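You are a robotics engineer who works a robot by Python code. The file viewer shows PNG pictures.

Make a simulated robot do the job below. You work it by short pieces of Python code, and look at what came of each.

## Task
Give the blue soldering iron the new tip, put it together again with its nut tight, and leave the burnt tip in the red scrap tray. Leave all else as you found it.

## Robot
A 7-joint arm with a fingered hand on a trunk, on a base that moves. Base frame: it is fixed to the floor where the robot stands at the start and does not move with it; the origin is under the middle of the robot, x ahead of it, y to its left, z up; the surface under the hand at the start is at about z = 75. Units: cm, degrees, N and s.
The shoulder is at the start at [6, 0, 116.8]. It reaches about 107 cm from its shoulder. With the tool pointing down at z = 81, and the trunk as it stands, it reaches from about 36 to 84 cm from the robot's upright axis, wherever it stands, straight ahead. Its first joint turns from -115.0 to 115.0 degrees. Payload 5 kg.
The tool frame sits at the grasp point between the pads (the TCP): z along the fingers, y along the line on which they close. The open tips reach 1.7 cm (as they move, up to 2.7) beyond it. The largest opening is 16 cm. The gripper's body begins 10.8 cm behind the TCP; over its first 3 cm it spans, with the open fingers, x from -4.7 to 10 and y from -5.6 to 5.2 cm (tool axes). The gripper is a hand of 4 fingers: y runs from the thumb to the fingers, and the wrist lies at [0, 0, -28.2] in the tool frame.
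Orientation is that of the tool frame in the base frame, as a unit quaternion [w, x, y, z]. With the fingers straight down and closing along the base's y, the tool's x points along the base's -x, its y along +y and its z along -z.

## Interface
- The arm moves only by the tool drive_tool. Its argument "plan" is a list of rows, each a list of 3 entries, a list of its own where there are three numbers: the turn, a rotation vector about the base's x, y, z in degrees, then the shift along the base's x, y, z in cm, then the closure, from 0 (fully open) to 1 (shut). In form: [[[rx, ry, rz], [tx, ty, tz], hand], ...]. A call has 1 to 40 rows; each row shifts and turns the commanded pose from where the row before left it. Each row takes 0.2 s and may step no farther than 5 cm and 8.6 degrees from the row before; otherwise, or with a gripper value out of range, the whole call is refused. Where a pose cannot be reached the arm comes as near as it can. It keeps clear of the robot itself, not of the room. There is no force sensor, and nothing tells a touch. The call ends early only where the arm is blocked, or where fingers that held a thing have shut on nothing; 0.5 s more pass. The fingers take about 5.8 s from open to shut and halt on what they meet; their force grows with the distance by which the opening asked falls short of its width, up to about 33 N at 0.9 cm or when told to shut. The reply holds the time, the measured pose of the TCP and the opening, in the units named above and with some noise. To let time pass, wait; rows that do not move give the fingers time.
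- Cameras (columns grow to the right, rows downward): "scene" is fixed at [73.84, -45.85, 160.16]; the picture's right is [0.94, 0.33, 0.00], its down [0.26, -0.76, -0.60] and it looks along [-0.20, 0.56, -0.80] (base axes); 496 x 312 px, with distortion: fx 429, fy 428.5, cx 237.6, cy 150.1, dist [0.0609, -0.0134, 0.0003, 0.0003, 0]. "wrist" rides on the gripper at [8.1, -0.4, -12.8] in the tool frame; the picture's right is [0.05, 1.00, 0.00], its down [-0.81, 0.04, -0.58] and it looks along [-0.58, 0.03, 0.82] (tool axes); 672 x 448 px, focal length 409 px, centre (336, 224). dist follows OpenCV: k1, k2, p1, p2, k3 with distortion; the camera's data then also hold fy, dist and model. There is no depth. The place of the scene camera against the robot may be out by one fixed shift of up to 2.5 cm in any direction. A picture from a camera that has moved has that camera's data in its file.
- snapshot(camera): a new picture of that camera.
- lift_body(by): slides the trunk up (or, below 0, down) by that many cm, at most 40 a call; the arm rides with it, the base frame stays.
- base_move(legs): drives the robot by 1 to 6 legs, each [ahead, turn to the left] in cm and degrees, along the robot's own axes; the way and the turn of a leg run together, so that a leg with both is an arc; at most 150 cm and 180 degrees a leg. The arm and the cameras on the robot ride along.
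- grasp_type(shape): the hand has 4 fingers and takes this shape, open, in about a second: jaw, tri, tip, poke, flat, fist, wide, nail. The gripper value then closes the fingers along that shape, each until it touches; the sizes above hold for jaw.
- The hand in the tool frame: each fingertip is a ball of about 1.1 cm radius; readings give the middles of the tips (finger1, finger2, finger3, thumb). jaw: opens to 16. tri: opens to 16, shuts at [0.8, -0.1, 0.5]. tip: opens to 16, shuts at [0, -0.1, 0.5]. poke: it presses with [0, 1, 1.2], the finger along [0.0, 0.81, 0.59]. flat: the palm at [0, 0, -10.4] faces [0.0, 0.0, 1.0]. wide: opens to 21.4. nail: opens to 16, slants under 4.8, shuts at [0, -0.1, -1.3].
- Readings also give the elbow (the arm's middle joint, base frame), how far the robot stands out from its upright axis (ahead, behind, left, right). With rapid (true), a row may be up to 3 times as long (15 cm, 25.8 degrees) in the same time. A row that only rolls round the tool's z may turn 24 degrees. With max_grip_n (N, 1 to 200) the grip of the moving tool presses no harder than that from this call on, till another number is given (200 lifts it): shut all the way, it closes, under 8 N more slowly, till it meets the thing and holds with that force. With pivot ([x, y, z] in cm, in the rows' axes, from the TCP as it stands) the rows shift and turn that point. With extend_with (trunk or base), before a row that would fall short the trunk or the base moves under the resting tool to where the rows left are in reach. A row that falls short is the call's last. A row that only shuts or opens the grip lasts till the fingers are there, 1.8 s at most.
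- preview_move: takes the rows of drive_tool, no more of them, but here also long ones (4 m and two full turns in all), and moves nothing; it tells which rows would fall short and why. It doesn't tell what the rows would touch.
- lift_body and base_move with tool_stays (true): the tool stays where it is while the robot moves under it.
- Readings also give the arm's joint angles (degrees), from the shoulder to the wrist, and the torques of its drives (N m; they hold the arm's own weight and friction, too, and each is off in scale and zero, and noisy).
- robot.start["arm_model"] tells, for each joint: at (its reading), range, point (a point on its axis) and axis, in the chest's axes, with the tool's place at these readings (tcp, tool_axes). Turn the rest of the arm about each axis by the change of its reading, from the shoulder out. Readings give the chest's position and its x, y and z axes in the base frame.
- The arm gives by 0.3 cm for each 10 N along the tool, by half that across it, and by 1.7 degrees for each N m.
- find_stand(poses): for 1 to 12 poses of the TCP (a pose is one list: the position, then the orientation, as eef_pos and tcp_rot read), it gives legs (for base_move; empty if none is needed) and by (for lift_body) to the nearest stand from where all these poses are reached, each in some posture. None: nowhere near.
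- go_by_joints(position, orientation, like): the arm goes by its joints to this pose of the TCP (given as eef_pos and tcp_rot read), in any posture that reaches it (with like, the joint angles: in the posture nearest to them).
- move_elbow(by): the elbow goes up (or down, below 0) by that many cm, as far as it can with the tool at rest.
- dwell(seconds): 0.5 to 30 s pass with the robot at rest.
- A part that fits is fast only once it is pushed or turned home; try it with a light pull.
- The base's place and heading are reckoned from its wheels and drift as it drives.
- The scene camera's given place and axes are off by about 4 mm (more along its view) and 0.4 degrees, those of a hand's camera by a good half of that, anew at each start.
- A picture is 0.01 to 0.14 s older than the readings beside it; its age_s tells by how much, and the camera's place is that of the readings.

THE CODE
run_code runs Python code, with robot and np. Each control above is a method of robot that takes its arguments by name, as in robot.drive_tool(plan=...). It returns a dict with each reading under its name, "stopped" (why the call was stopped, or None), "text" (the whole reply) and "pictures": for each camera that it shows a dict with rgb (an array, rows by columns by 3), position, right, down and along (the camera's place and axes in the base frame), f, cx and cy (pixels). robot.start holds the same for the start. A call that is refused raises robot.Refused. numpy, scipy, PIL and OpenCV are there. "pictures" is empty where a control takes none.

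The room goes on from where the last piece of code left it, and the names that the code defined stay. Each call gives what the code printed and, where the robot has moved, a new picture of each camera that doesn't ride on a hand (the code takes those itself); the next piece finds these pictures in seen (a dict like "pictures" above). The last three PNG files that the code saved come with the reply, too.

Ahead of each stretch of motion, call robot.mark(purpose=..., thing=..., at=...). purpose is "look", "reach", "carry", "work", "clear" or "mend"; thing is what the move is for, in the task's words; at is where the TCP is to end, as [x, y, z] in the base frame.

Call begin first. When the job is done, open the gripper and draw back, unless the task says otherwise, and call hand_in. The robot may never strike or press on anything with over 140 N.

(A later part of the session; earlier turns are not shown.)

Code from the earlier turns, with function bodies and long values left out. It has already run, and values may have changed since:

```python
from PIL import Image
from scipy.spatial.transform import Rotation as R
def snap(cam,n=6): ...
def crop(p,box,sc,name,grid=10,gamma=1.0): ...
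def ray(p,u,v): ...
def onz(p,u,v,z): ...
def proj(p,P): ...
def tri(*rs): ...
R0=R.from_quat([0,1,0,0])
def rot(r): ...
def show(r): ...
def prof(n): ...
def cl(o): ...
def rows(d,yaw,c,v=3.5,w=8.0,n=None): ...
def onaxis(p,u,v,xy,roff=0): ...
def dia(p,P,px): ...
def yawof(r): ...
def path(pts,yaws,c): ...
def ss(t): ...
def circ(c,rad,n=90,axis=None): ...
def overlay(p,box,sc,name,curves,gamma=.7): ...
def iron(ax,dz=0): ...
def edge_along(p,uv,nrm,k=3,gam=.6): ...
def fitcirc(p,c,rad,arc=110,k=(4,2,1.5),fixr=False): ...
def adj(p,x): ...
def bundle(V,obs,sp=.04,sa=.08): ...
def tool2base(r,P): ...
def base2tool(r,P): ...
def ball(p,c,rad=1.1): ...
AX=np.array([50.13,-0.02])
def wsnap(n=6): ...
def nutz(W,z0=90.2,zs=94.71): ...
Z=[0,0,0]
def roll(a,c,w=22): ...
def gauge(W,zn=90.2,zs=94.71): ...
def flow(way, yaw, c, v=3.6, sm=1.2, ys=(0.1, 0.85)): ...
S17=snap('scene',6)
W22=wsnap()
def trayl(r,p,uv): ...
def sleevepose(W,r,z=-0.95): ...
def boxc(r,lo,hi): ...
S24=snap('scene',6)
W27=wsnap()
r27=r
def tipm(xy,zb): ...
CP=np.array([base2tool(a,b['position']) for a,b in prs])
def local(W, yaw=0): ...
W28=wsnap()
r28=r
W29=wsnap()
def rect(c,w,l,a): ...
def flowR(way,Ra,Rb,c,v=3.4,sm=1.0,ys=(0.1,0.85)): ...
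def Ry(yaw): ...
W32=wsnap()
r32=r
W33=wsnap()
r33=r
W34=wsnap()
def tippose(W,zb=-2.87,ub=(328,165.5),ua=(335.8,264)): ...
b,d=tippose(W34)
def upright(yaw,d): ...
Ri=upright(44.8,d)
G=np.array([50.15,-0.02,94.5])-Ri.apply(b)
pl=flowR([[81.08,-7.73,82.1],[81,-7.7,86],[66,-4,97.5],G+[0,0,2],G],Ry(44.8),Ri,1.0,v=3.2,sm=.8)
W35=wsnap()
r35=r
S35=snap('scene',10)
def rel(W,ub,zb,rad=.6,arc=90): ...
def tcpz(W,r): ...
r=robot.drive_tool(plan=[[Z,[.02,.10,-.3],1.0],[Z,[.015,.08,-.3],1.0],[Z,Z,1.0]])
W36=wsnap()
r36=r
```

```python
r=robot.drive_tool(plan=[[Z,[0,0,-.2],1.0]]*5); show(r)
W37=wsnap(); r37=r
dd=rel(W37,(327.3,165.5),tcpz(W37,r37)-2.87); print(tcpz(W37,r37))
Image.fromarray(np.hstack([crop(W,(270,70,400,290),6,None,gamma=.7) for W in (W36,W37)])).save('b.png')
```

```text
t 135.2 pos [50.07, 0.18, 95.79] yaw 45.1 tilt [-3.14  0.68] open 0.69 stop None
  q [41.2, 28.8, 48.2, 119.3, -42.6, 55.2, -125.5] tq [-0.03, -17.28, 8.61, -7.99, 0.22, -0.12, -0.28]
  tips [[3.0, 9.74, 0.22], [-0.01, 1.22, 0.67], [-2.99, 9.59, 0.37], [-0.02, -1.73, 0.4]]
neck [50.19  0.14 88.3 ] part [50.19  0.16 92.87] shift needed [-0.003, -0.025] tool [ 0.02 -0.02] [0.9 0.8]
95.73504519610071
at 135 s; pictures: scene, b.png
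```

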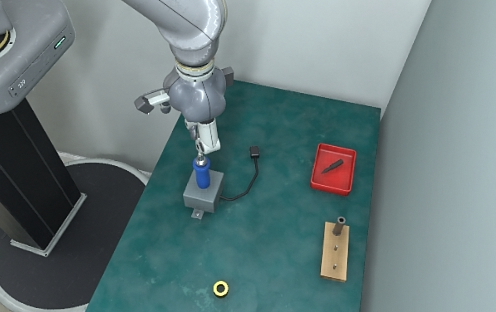

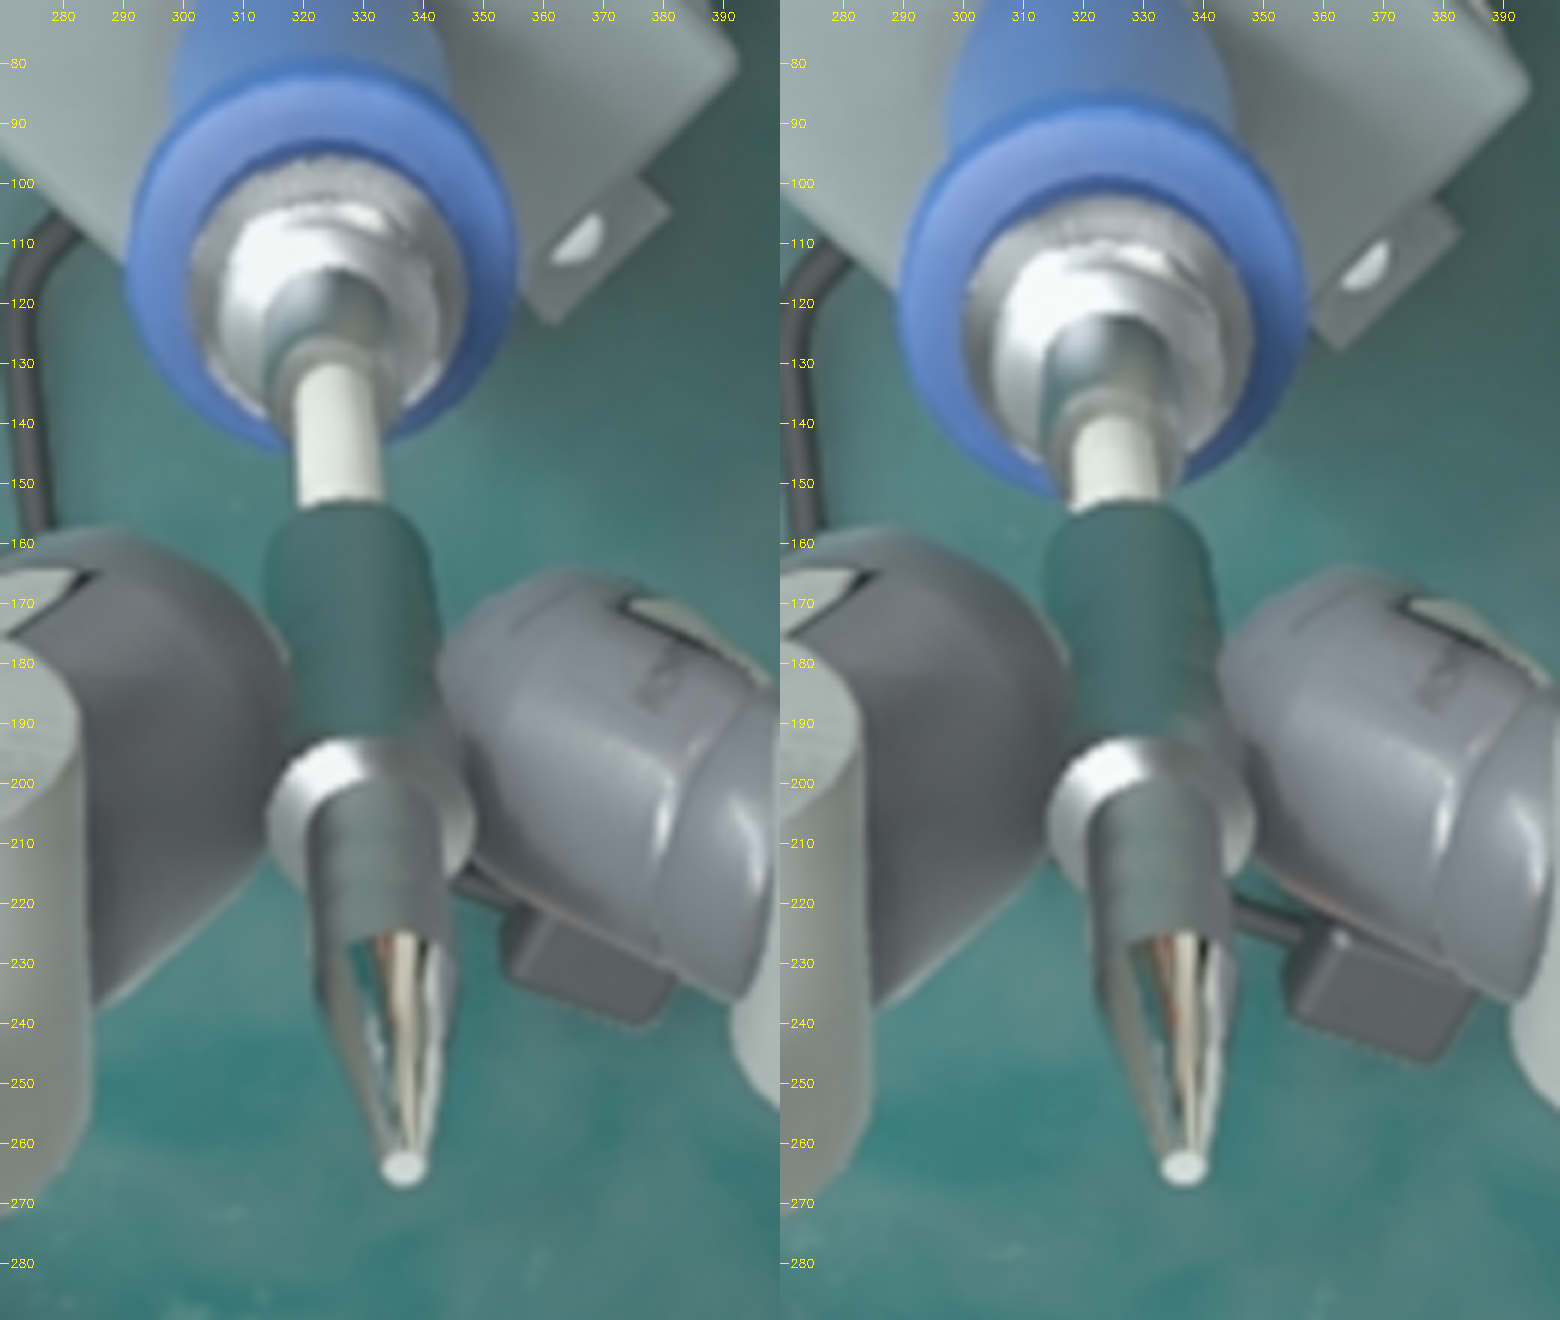

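```python
r=robot.drive_tool(plan=[[Z,[0.004,-.006,-d_],1.0] for d_ in (.3,.45,.45,.4,.3,.2,.2)]); show(r)
W38=wsnap(); r38=r
dd=rel(W38,(327.3,165.5),90.8); print(tcpz(W38,r38))
assert np.linalg.norm(dd)<.15
robot.mark(purpose='clear',thing='new tip',at=[50.1,0.1,93.5])
r=robot.drive_tool(plan=[[Z,Z,cl(3.3)]]); show(r)
W39=wsnap(); r39=r
overlay(W39,(270,70,400,290),6,'t.png',tipm(AX,90.8))
Image.fromarray(np.hstack([crop(W,(270,70,400,290),5,None,gamma=.7) for W in (W27,W38,W39)])).save('b.png')
```

```text
t 136.9 pos [50.26, 0.13, 93.48] yaw 45.1 tilt [-3.14  0.68] open 0.69 stop None
  q [39.3, 31.2, 46.0, 119.8, -44.4, 52.4, -122.6] tq [0.84, -18.53, 7.23, -7.55, 0.26, -0.03, -0.41]
  tips [[3.0, 9.74, 0.22], [0.03, 1.15, 0.56], [-2.99, 9.59, 0.37], [-0.02, -1.73, 0.4]]
neck [50.15 -0.16 88.3 ] part [50.27 -0.07 90.8 ] shift needed [-0.115, -0.098] tool [0.15 0.01] [2.2 1. ]
93.53467872610744
Traceback (most recent call last):
  File "code46", line 5, in <module>
    assert np.linalg.norm(dd)<.15
           ^^^^^^^^^^^^^^^^^^^^^^
AssertionError
at 137 s; pictures: scene
```

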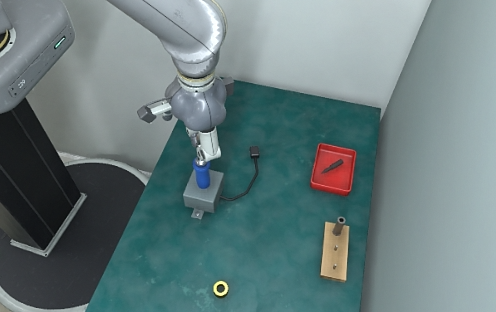

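```python
Image.fromarray(np.hstack([crop(W,(280,90,390,280),7,None,gamma=.7) for W in (W28,W38)])).save('b.png')
tippose(W38,-2.87,(327.3,165.5),(336.8,264))
```

```text
bottom(tool) [-0.09 -0.24  2.87] 0.009 apex [ 0.1   0.11 -3.73] dir deg [-1.71 -3.09]
at 137 s; pictures: b.png
```

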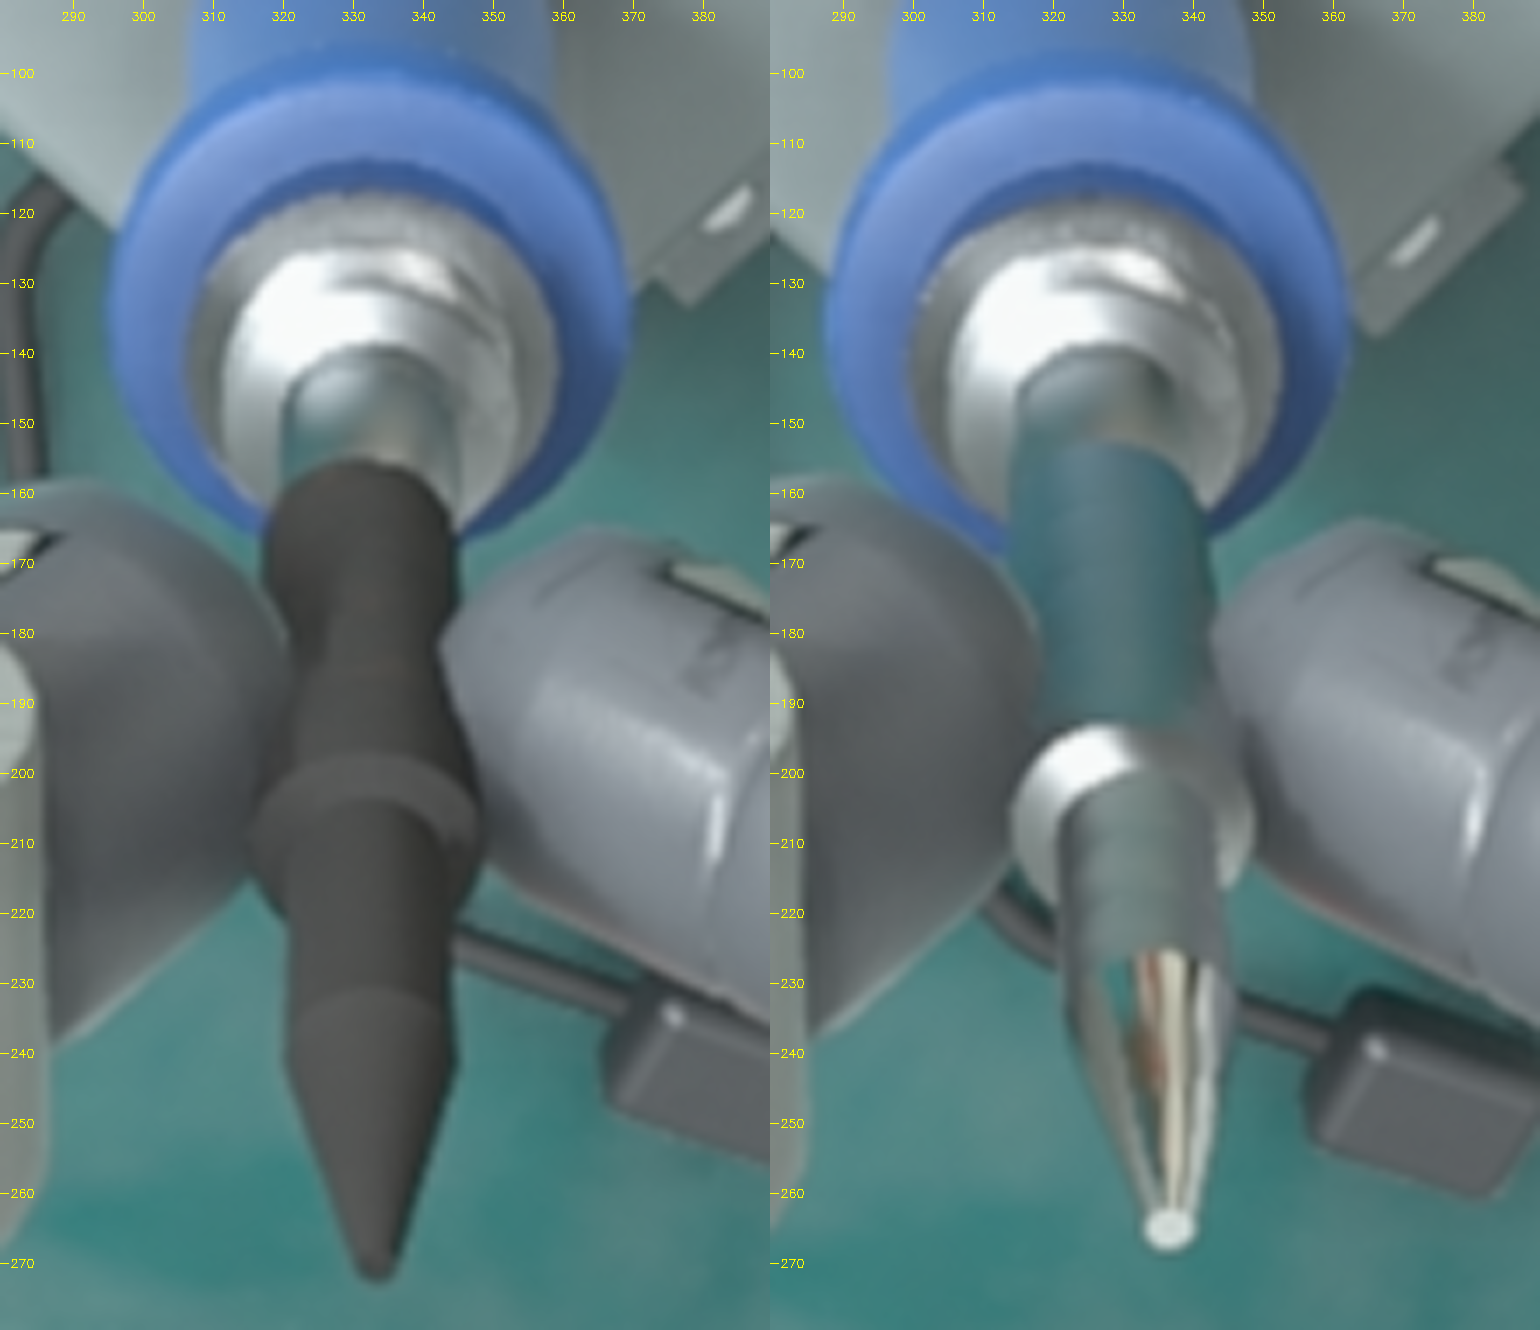

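```python
robot.mark(purpose='clear',thing='new tip',at=[50.15,0.15,93.5])
r=robot.drive_tool(plan=[[Z,Z,cl(3.4)]]); show(r)
W39=wsnap(); r39=r
robot.mark(purpose='reach',thing='sleeve',at=[80.1,0.17,80.7])
pl=flowR([[50.16,0.15,93.5],[50.16,0.15,101],[61,0.15,100.5],[80.08,0.17,88],[80.08,0.17,80.7]],Ri,Ry(44.8),cl(3.4),v=3.3,sm=1.0,ys=(.25,.75))
r=robot.drive_tool(plan=pl+[[Z,Z,cl(3.4)]]*2); show(r)
W40=wsnap(); r40=r; S40=snap('scene',10)
L=local(W40,44.8)
print(fitcirc(L,[0.08,0.05,0.95],.42,arc=180,k=(6,3,1.5)))
Image.fromarray(np.hstack([crop(W,(270,90,400,290),5,None,gamma=.7) for W in (W39,W40)])).save('b.png')
Image.fromarray(np.hstack([crop(S,(180,125,220,175),16,None,gamma=.7) for S in (S24,S40)])).save('a.png')
```

```text
t 138.6 pos [50.25, 0.14, 93.46] yaw 45.0 tilt [-3.13  0.69] open 3.28 stop None
  q [39.3, 31.3, 46.0, 119.8, -44.4, 52.3, -122.5] tq [0.22, -18.39, 7.64, -7.16, 0.2, -0.05, -0.31]
  tips [[3.02, 12.38, -1.35], [-0.01, 2.9, 0.77], [-3.01, 12.51, -1.52], [0.05, -2.94, 0.41]]
t 143.3 pos [80.01, 0.06, 80.82] yaw 44.8 tilt [0.06 0.15] open 3.31 stop None
  q [13.2, 75.6, 33.3, 48.0, -57.3, 75.7, -142.3] tq [0.21, -36.14, 8.28, -8.84, 0.2, -0.2, -0.24]
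  tips [[2.95, 12.43, -1.47], [-0.01, 2.9, 0.77], [-3.01, 12.5, -1.5], [0.05, -2.94, 0.41]]
(array([0.19, 0.23, 0.95]), np.float64(0.4184933564158134), np.float64(0.0037292804608889396))
at 143 s; pictures: scene, b.png, a.png
```

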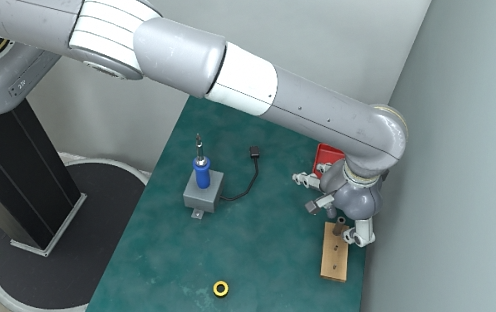

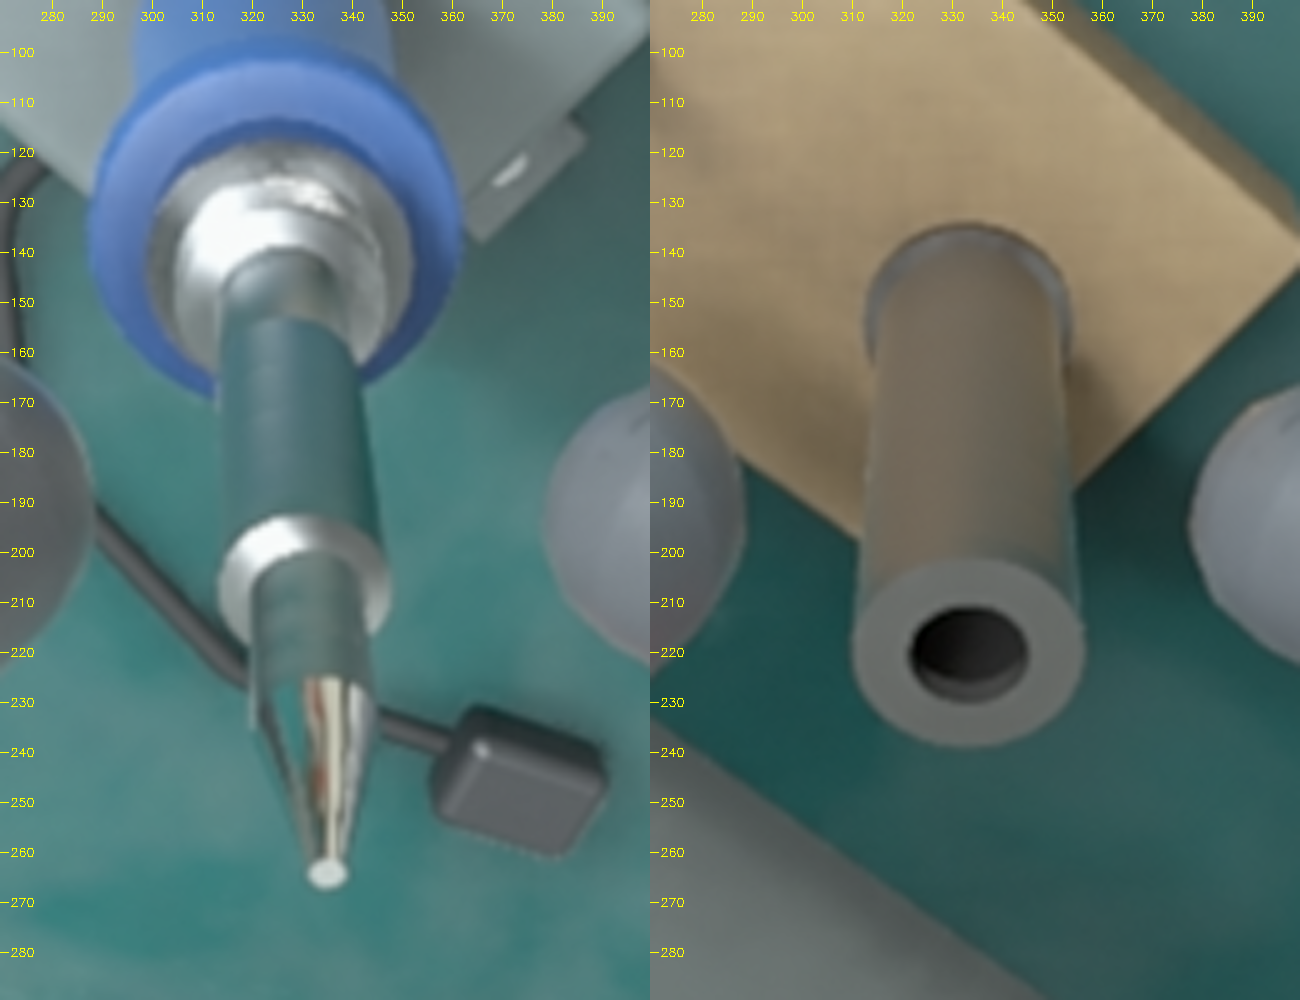

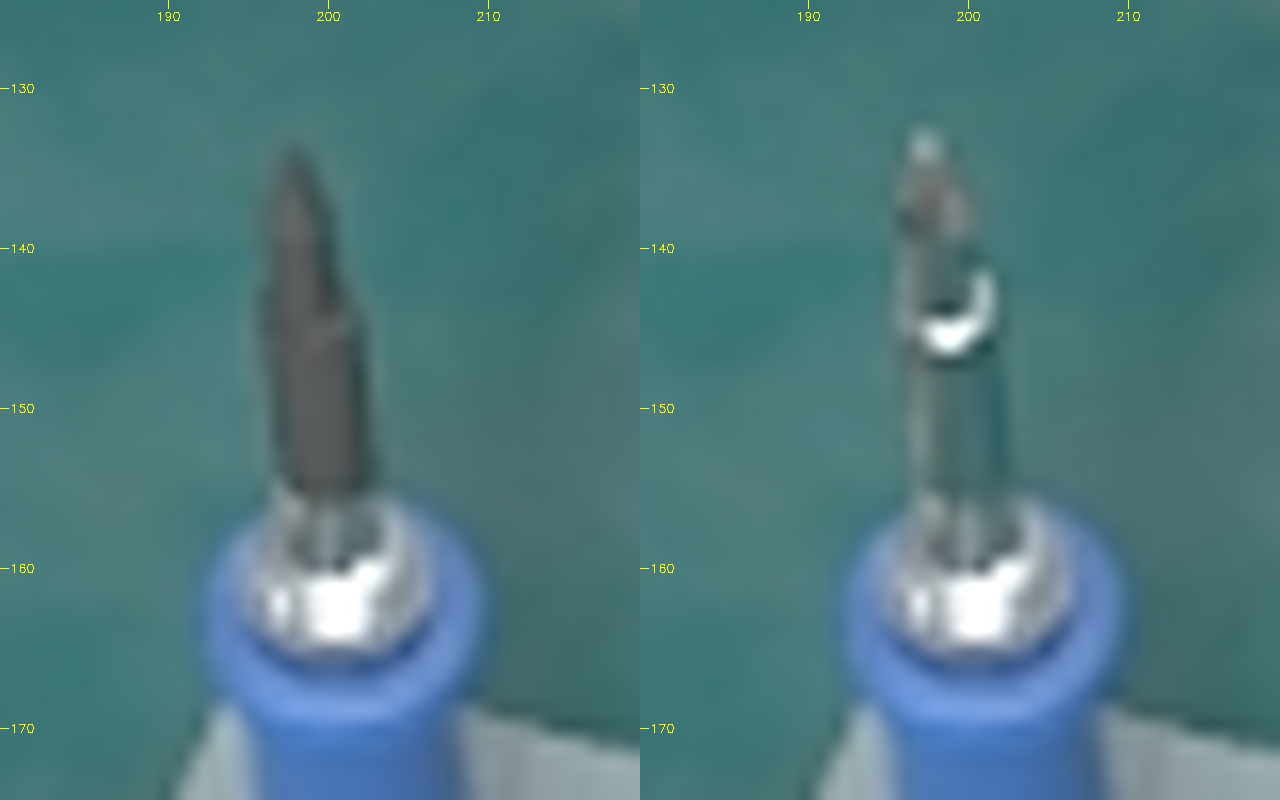

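```python
r=robot.drive_tool(plan=[[Z,[.11,.14,0],cl(2.6)],[Z,Z,1.0]],max_grip_n=12); show(r)
W41=wsnap(); r41=r
robot.mark(purpose='carry',thing='sleeve',at=[80.2,0.3,83.7])
r=robot.drive_tool(plan=rows([0,0,3],0,1.0,n=5)); show(r)
W42=wsnap(); r42=r
def slvpose(W,zb=-4.52,ub=(331,152),ut=(332,216)):
    L=local(W,0)
    cb,rb,e=fitcirc(L,onz(L,*ub,zb),.96,arc=95,k=(4,2,1.2),fixr=True)
    ct,rt,e2=fitcirc(L,onz(L,*ut,zb+5.45),.42,arc=180,k=(5,2,1.2),fixr=True)
    b=R0.inv().apply(cb); a=R0.inv().apply(ct); d=(b-a)/np.linalg.norm(b-a)
    print('bottom(tool)',b,round(e,3),'top',a,round(e2,3),'dir deg',np.degrees(d[:2]),proj(L,cb),proj(L,ct)); return b,d
slvpose(W40,ub=(333,154),ut=(333,221));slvpose(W41);b,d=slvpose(W42)
print(tcpz(W40,r40),tcpz(W41,r41))
Image.fromarray(np.hstack([crop(W,(270,100,400,260),6,None,gamma=.7) for W in (W41,W42)])).save('b.png')
```

```text
t 145.2 pos [80.08, 0.05, 80.66] yaw 44.8 tilt [0.06 0.15] open 1.25 stop None
  q [13.0, 75.7, 33.3, 47.7, -57.3, 75.8, -142.4] tq [0.5, -35.24, 7.79, -9.36, 0.25, -0.17, -0.19]
  tips [[2.95, 11.24, -0.47], [0.05, 1.49, 0.64], [-3.05, 11.09, -0.47], [0.08, -1.99, 0.39]]
t 146.6 pos [80.04, 0.2, 83.69] yaw 44.8 tilt [0.06 0.15] open 1.17 stop None
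  q [13.3, 72.7, 33.3, 49.1, -56.8, 77.7, -143.0] tq [0.75, -35.09, 8.86, -9.66, 0.15, -0.01, -0.28]
  tips [[2.9, 9.39, 0.35], [0.05, 1.49, 0.64], [-3.05, 10.21, 0.16], [0.08, -1.99, 0.39]]
bottom(tool) [-0.31  0.02  4.52] 0.005 top [-0.31  0.03 -0.93] 0.003 dir deg [ 0.01 -0.14] [[333.17 153.39]] [[333.4  220.78]]
bottom(tool) [-0.25 -0.18  4.52] 0.005 top [-0.27 -0.   -0.93] 0.004 dir deg [ 0.29 -1.88] [[328.92 151.9 ]] [[332.49 219.86]]
bottom(tool) [-0.26 -0.22  4.52] 0.009 top [-0.26 -0.   -0.93] 0.005 dir deg [-0.03 -2.26] [[328.12 152.12]] [[332.51 219.44]]
80.67584950157053 80.5961104745131
at 147 s; pictures: scene, b.png
```

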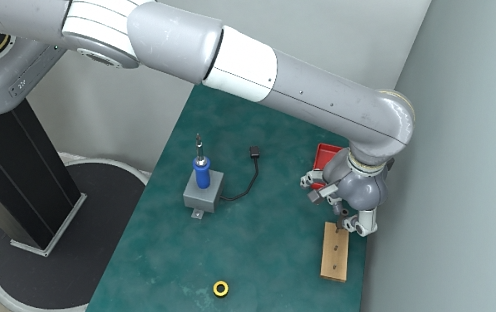

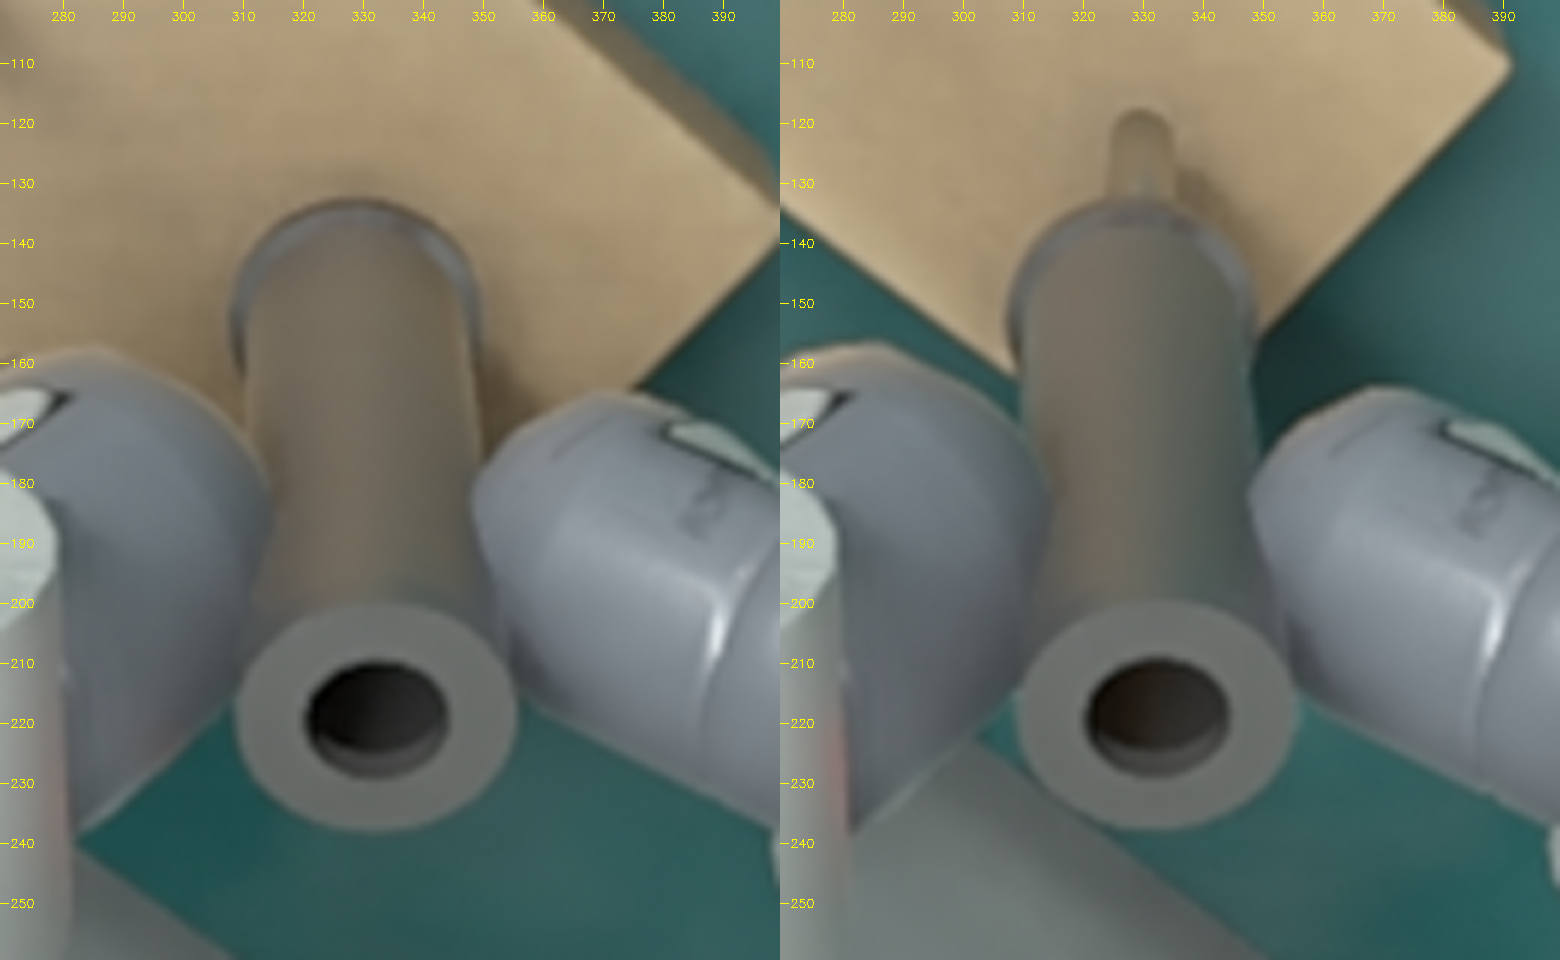

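```python
b=np.array([-.23,-.22,4.47]); Ri=upright(44.8,d)
G=np.array([50.15,0.0,97.0])-Ri.apply(b); print(G)
pl=flowR([[80.1,0.2,83.7],[80.1,0.2,90],[62,0,104],G+[0,0,3.5],G],Ry(44.8),Ri,1.0,v=3.0,sm=.8)
robot.mark(purpose='carry',thing='sleeve',at=[float(x) for x in G])
r=robot.drive_tool(plan=pl+[[Z,Z,1.0]]*2); show(r)
W43=wsnap(); r43=r; S43=snap('scene',6)
slvpose(W43)
dd=rel(W43,(328,152),tcpz(W43,r43)-4.47,rad=.96); print(tcpz(W43,r43))
crop(W43,(270,50,400,260),6,'b.png',gamma=.7)
crop(S43,(180,115,225,175),16,'a.png',gamma=.7)
```

```text
[ 49.96  -0.13 101.48]
t 151.2 pos [50.04, -0.04, 101.42] yaw 44.9 tilt [-1.68  1.66] open 1.16 stop None
  q [46.6, 21.4, 52.5, 118.6, -35.6, 60.0, -134.1] tq [0.81, -15.54, 7.14, -8.98, 0.36, -0.09, -0.38]
  tips [[2.9, 9.39, 0.35], [0.05, 1.49, 0.64], [-3.05, 10.21, 0.16], [0.08, -1.99, 0.39]]
bottom(tool) [-0.24 -0.22  4.52] 0.01 top [-0.26  0.01 -0.93] 0.004 dir deg [ 0.17 -2.42] [[327.97 151.79]] [[332.7  219.52]]
neck [50.11 -0.08 88.3 ] part [50.12 -0.04 97.01] shift needed [-0.008, -0.034] tool [ 0.03 -0.02] [1.  1.1]
101.47775769577997
at 151 s; pictures: scene, b.png, a.png
```

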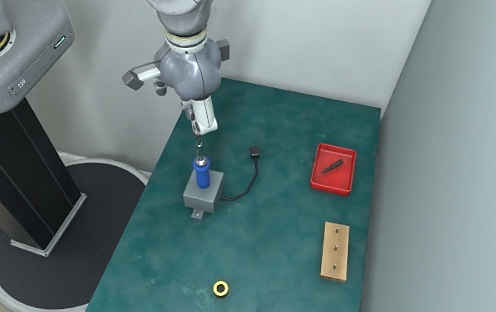

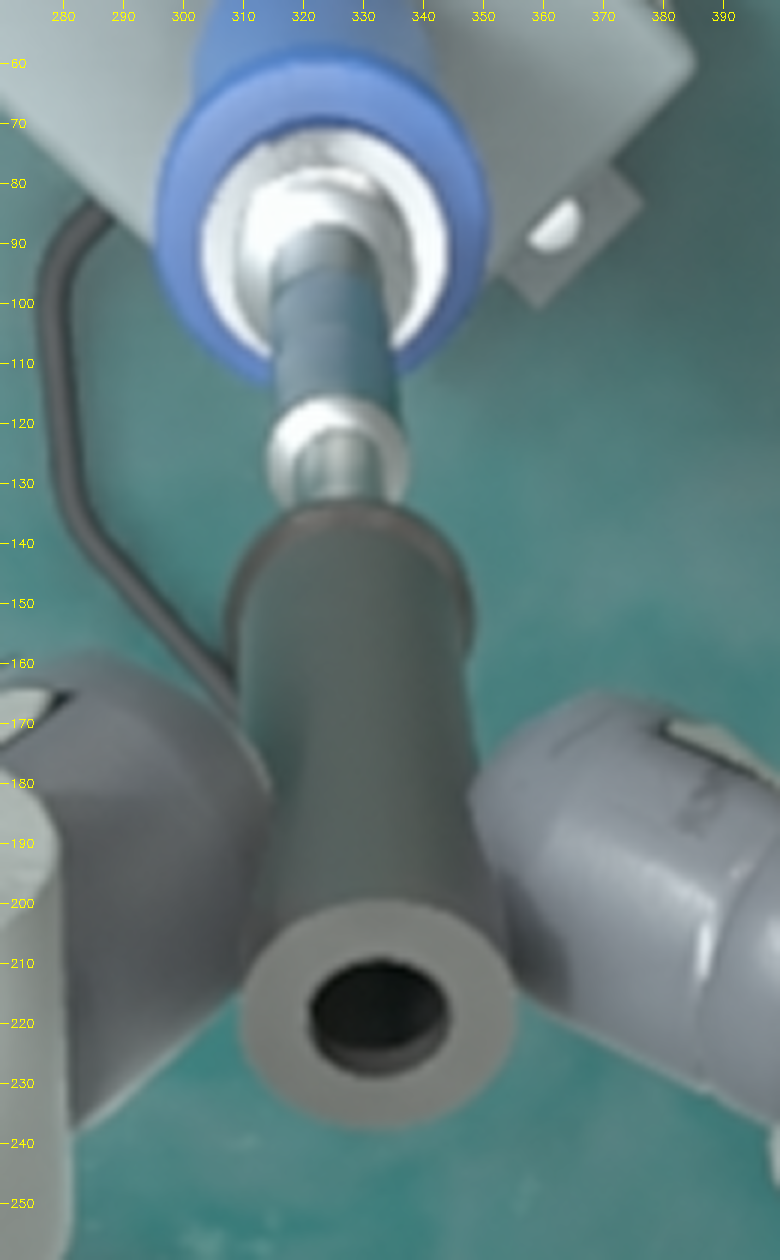

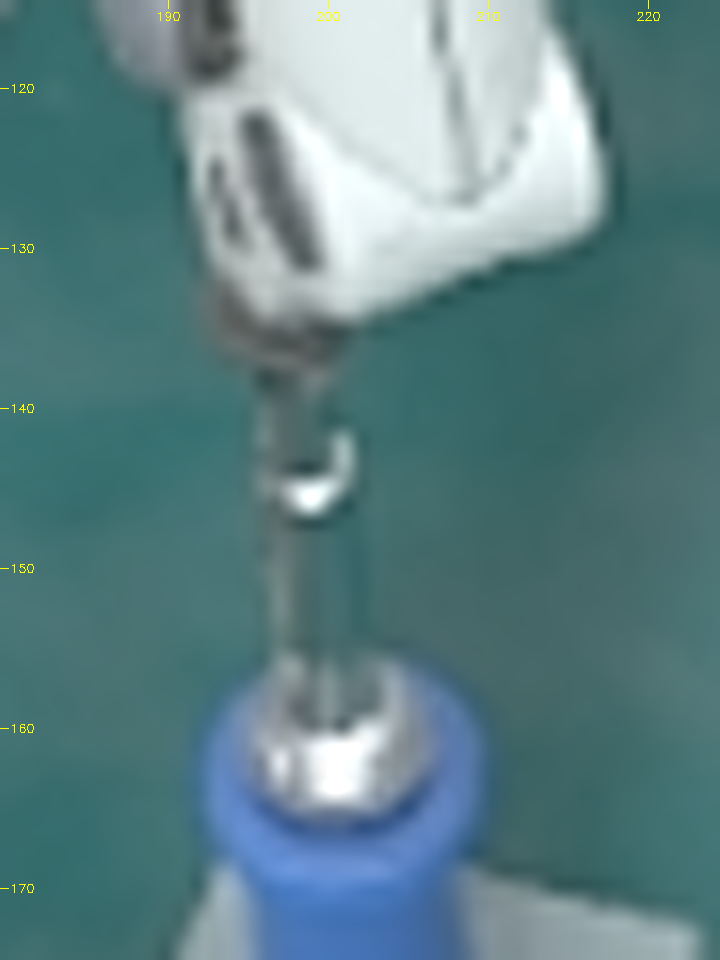

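```python
robot.mark(purpose='work',thing='sleeve (slide over the new tip)',at=[49.96,-0.13,93.65])
r=robot.drive_tool(plan=[[Z,[0,0,-d_],1.0] for d_ in (.3,.5,.6,.5,.35,.25,.2,.2,.2,.25,.3)]); show(r)
W44=wsnap(); r44=r
slvpose(W44)
dd=rel(W44,(328,152),tcpz(W44,r44)-4.47,rad=.96); print(tcpz(W44,r44))
crop(W44,(270,70,400,260),6,'b.png',gamma=.7)
```

```text
t 153.7 pos [50.04, -0.04, 97.81] yaw 44.9 tilt [-1.74  1.51] open 1.16 stop None
  q [43.6, 25.3, 49.4, 120.1, -38.4, 54.9, -129.2] tq [0.54, -16.54, 6.86, -8.42, 0.22, -0.15, -0.33]
  tips [[2.9, 9.39, 0.35], [0.05, 1.49, 0.64], [-3.05, 10.21, 0.16], [0.08, -1.99, 0.39]]
bottom(tool) [-0.28 -0.22  4.52] 0.013 top [-0.25  0.01 -0.93] 0.007 dir deg [-0.26 -2.37] [[328.06 152.42]] [[332.75 219.31]]
neck [50.24  0.03 88.3 ] part [50.28  0.04 93.31] shift needed [-0.042, -0.003] tool [0.03 0.03] [0.8 1.2]
97.77620821521526
at 154 s; pictures: scene, b.png
```

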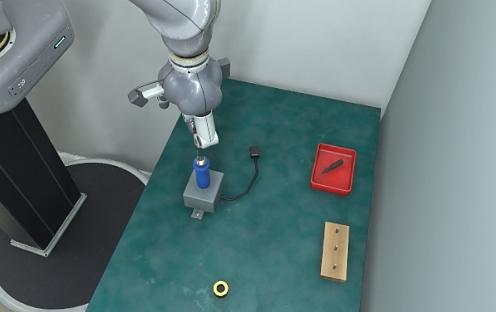

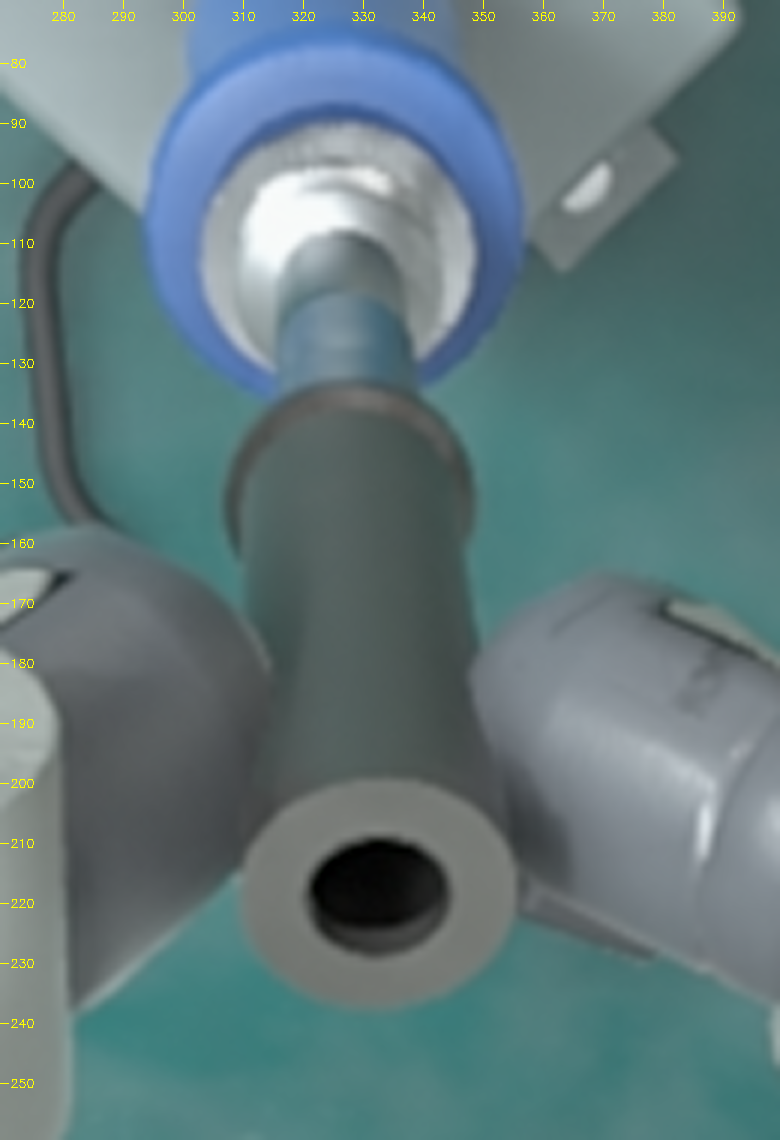

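```python
r=robot.drive_tool(plan=[[Z,[0,0,-d_],1.0] for d_ in (.3,.5,.5,.5,.4,.4,.4,.4,.35,.25,.2)]); show(r)
W45=wsnap(); r45=r
print(tcpz(W45,r45))
cn,rn,e=fitcirc(W45,[50.17,0,88.3],1.27,arc=110,k=(3,2,1.5),fixr=True); cs,rs,e2=fitcirc(W45,[*cn[:2],94.71],.81,k=(4,2,1.5),fixr=True); print(cn,cs,e,e2)
Image.fromarray(np.hstack([crop(W,(280,90,390,285),7,None,gamma=.7) for W in (W22,W45)])).save('b.png')
```

```text
t 156.2 pos [50.12, -0.12, 93.61] yaw 44.9 tilt [-1.74  1.51] open 1.16 stop None
  q [40.1, 29.8, 45.3, 121.3, -41.9, 49.3, -123.6] tq [-0.1, -18.97, 7.95, -6.98, 0.33, -0.14, -0.26]
  tips [[2.9, 9.39, 0.35], [0.05, 1.49, 0.64], [-3.05, 10.21, 0.16], [0.08, -1.99, 0.39]]
93.57618973266857
[50.28  0.06 88.3 ] [50.2  -0.09 94.71] 0.004940030993191957 0.0036478482393794698
at 156 s; pictures: scene, b.png
```

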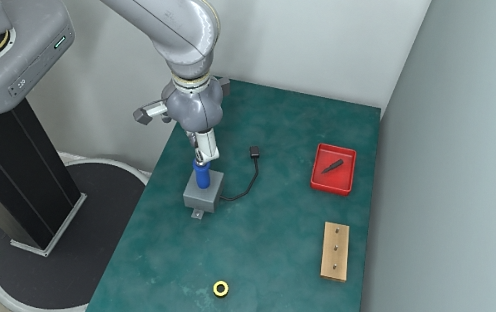

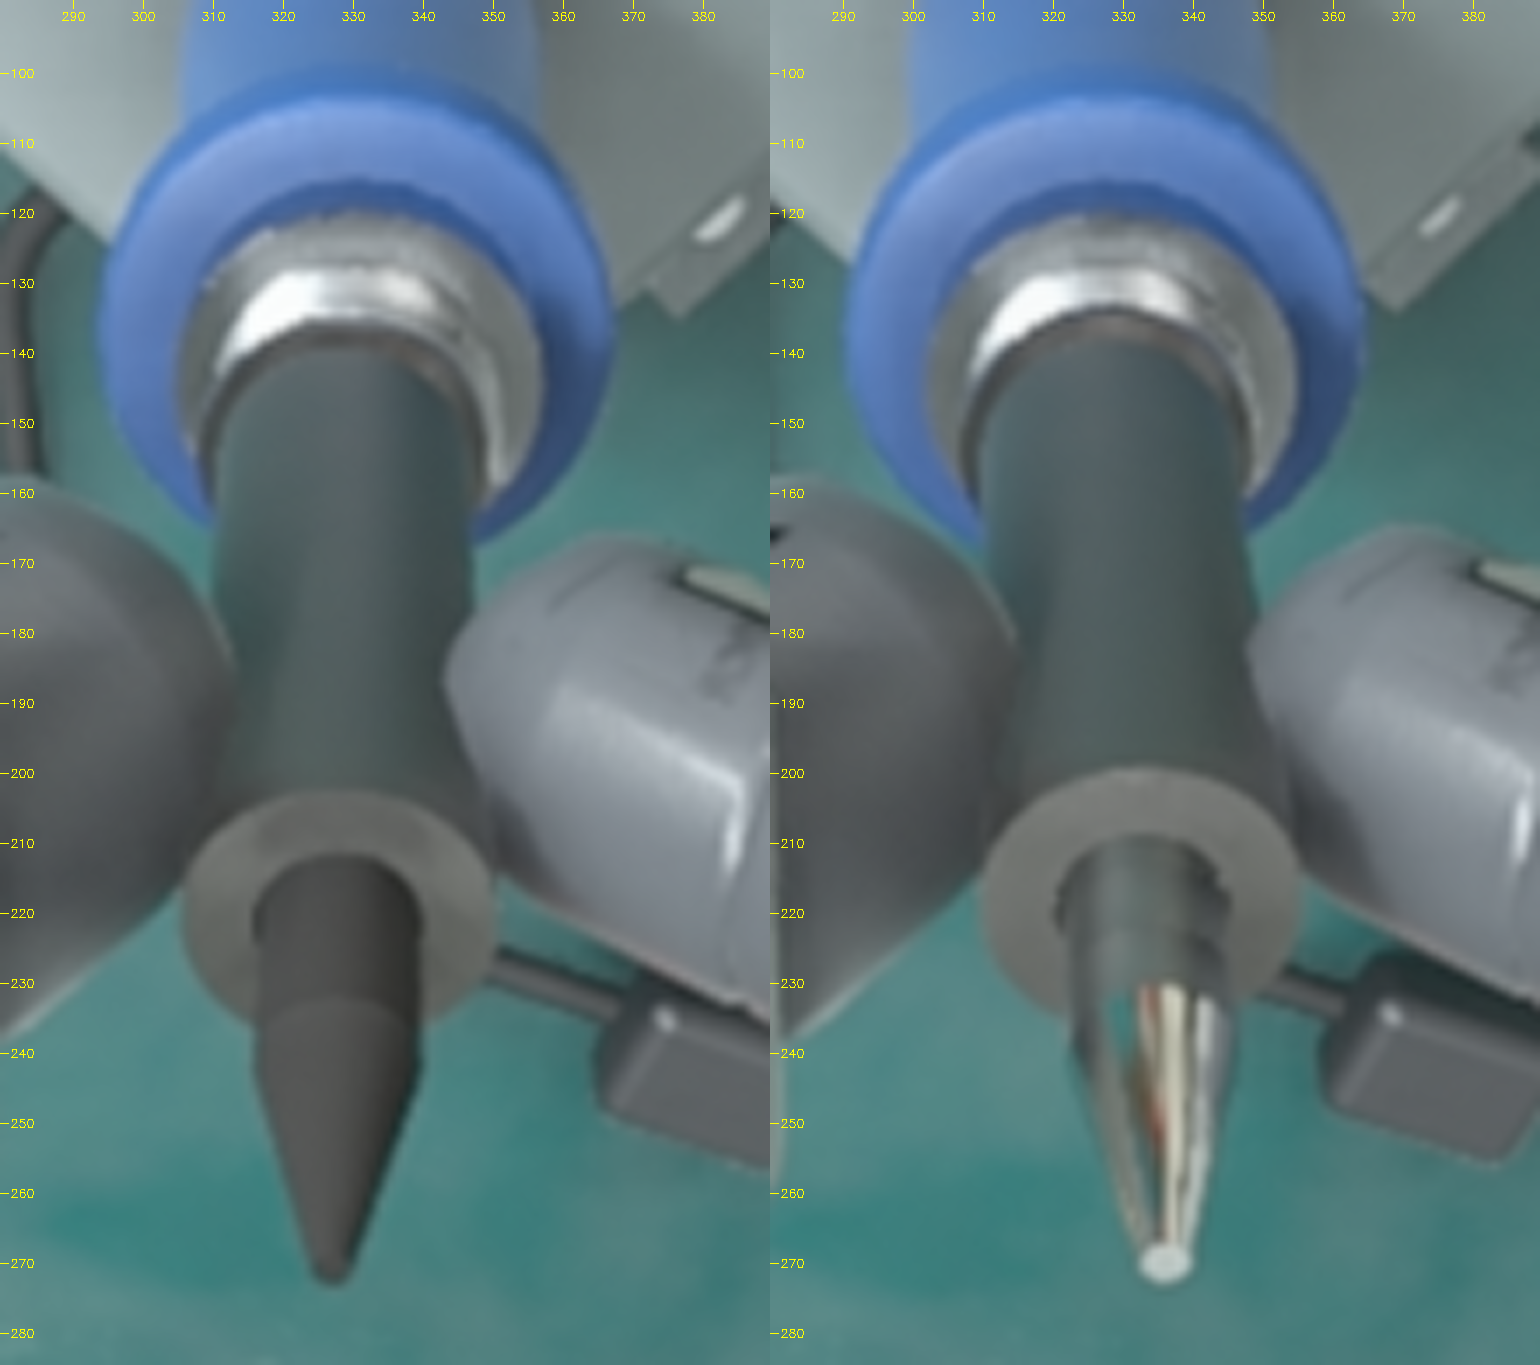

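```python
robot.mark(purpose='clear',thing='sleeve',at=[50.0,-0.1,93.6])
r=robot.drive_tool(plan=[[Z,Z,cl(4.2)]]); show(r)
W46=wsnap(); r46=r
robot.mark(purpose='reach',thing='nut',at=[61.3,-19.38,76.85])
pl=flowR([[50.02,-0.1,93.62],[50.02,-0.1,101.3],[56.5,-11.5,100.5],[61.3,-19.38,92],[61.3,-19.38,77.4]],Ri,Ry(44.8),cl(4.2),v=3.3,sm=1.0,ys=(.25,.75))
r=robot.drive_tool(plan=pl+[[Z,Z,cl(4.2)]]*2); show(r)
W47=wsnap(); r47=r; S47=snap('scene',10)
L=local(W47,44.8); z=tcpz(W47,r47); print(z)
print(fitcirc(L,[0.05,0.05,76.6-z],.83,arc=180,k=(6,3,1.5)),fitcirc(L,[0.05,0.05,76.6-z],1.42,arc=180,k=(6,3,1.5)))
Image.fromarray(np.hstack([crop(W,(250,90,410,290),5,None,gamma=.7) for W in (W46,W47)])).save('b.png')
Image.fromarray(np.hstack([crop(S,(180,125,220,175),16,None,gamma=.7) for S in (S17,S47)])).save('a.png')
```

```text
t 157.9 pos [50.12, -0.12, 93.63] yaw 44.9 tilt [-1.68  1.66] open 4.17 stop None
  q [40.1, 29.7, 45.3, 121.3, -41.9, 49.2, -123.7] tq [0.57, -18.03, 7.9, -7.47, 0.17, -0.18, -0.27]
  tips [[3.09, 12.31, -1.38], [0.01, 3.15, 0.66], [-3.1, 12.26, -1.21], [0.04, -3.33, 0.41]]
t 162.7 pos [61.29, -19.51, 77.38] yaw 44.9 tilt [0.27 0.24] open 4.15 stop None
  q [42.1, 59.6, 31.3, 92.5, -55.5, 47.3, -136.8] tq [0.78, -28.8, 9.55, -6.56, 0.26, -0.18, -0.22]
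  tips [[2.93, 12.5, -1.52], [0.01, 3.15, 0.66], [-2.95, 12.54, -1.55], [0.04, -3.33, 0.41]]
77.39572255578389
(array([ 0.04,  0.3 , -0.8 ]), np.float64(0.8340325099608542), np.float64(0.0040502861517176525)) (array([ 0.05,  0.3 , -0.8 ]), np.float64(1.4248747947059623), np.float64(0.005429062959614317))
at 163 s; pictures: scene, b.png, a.png
```

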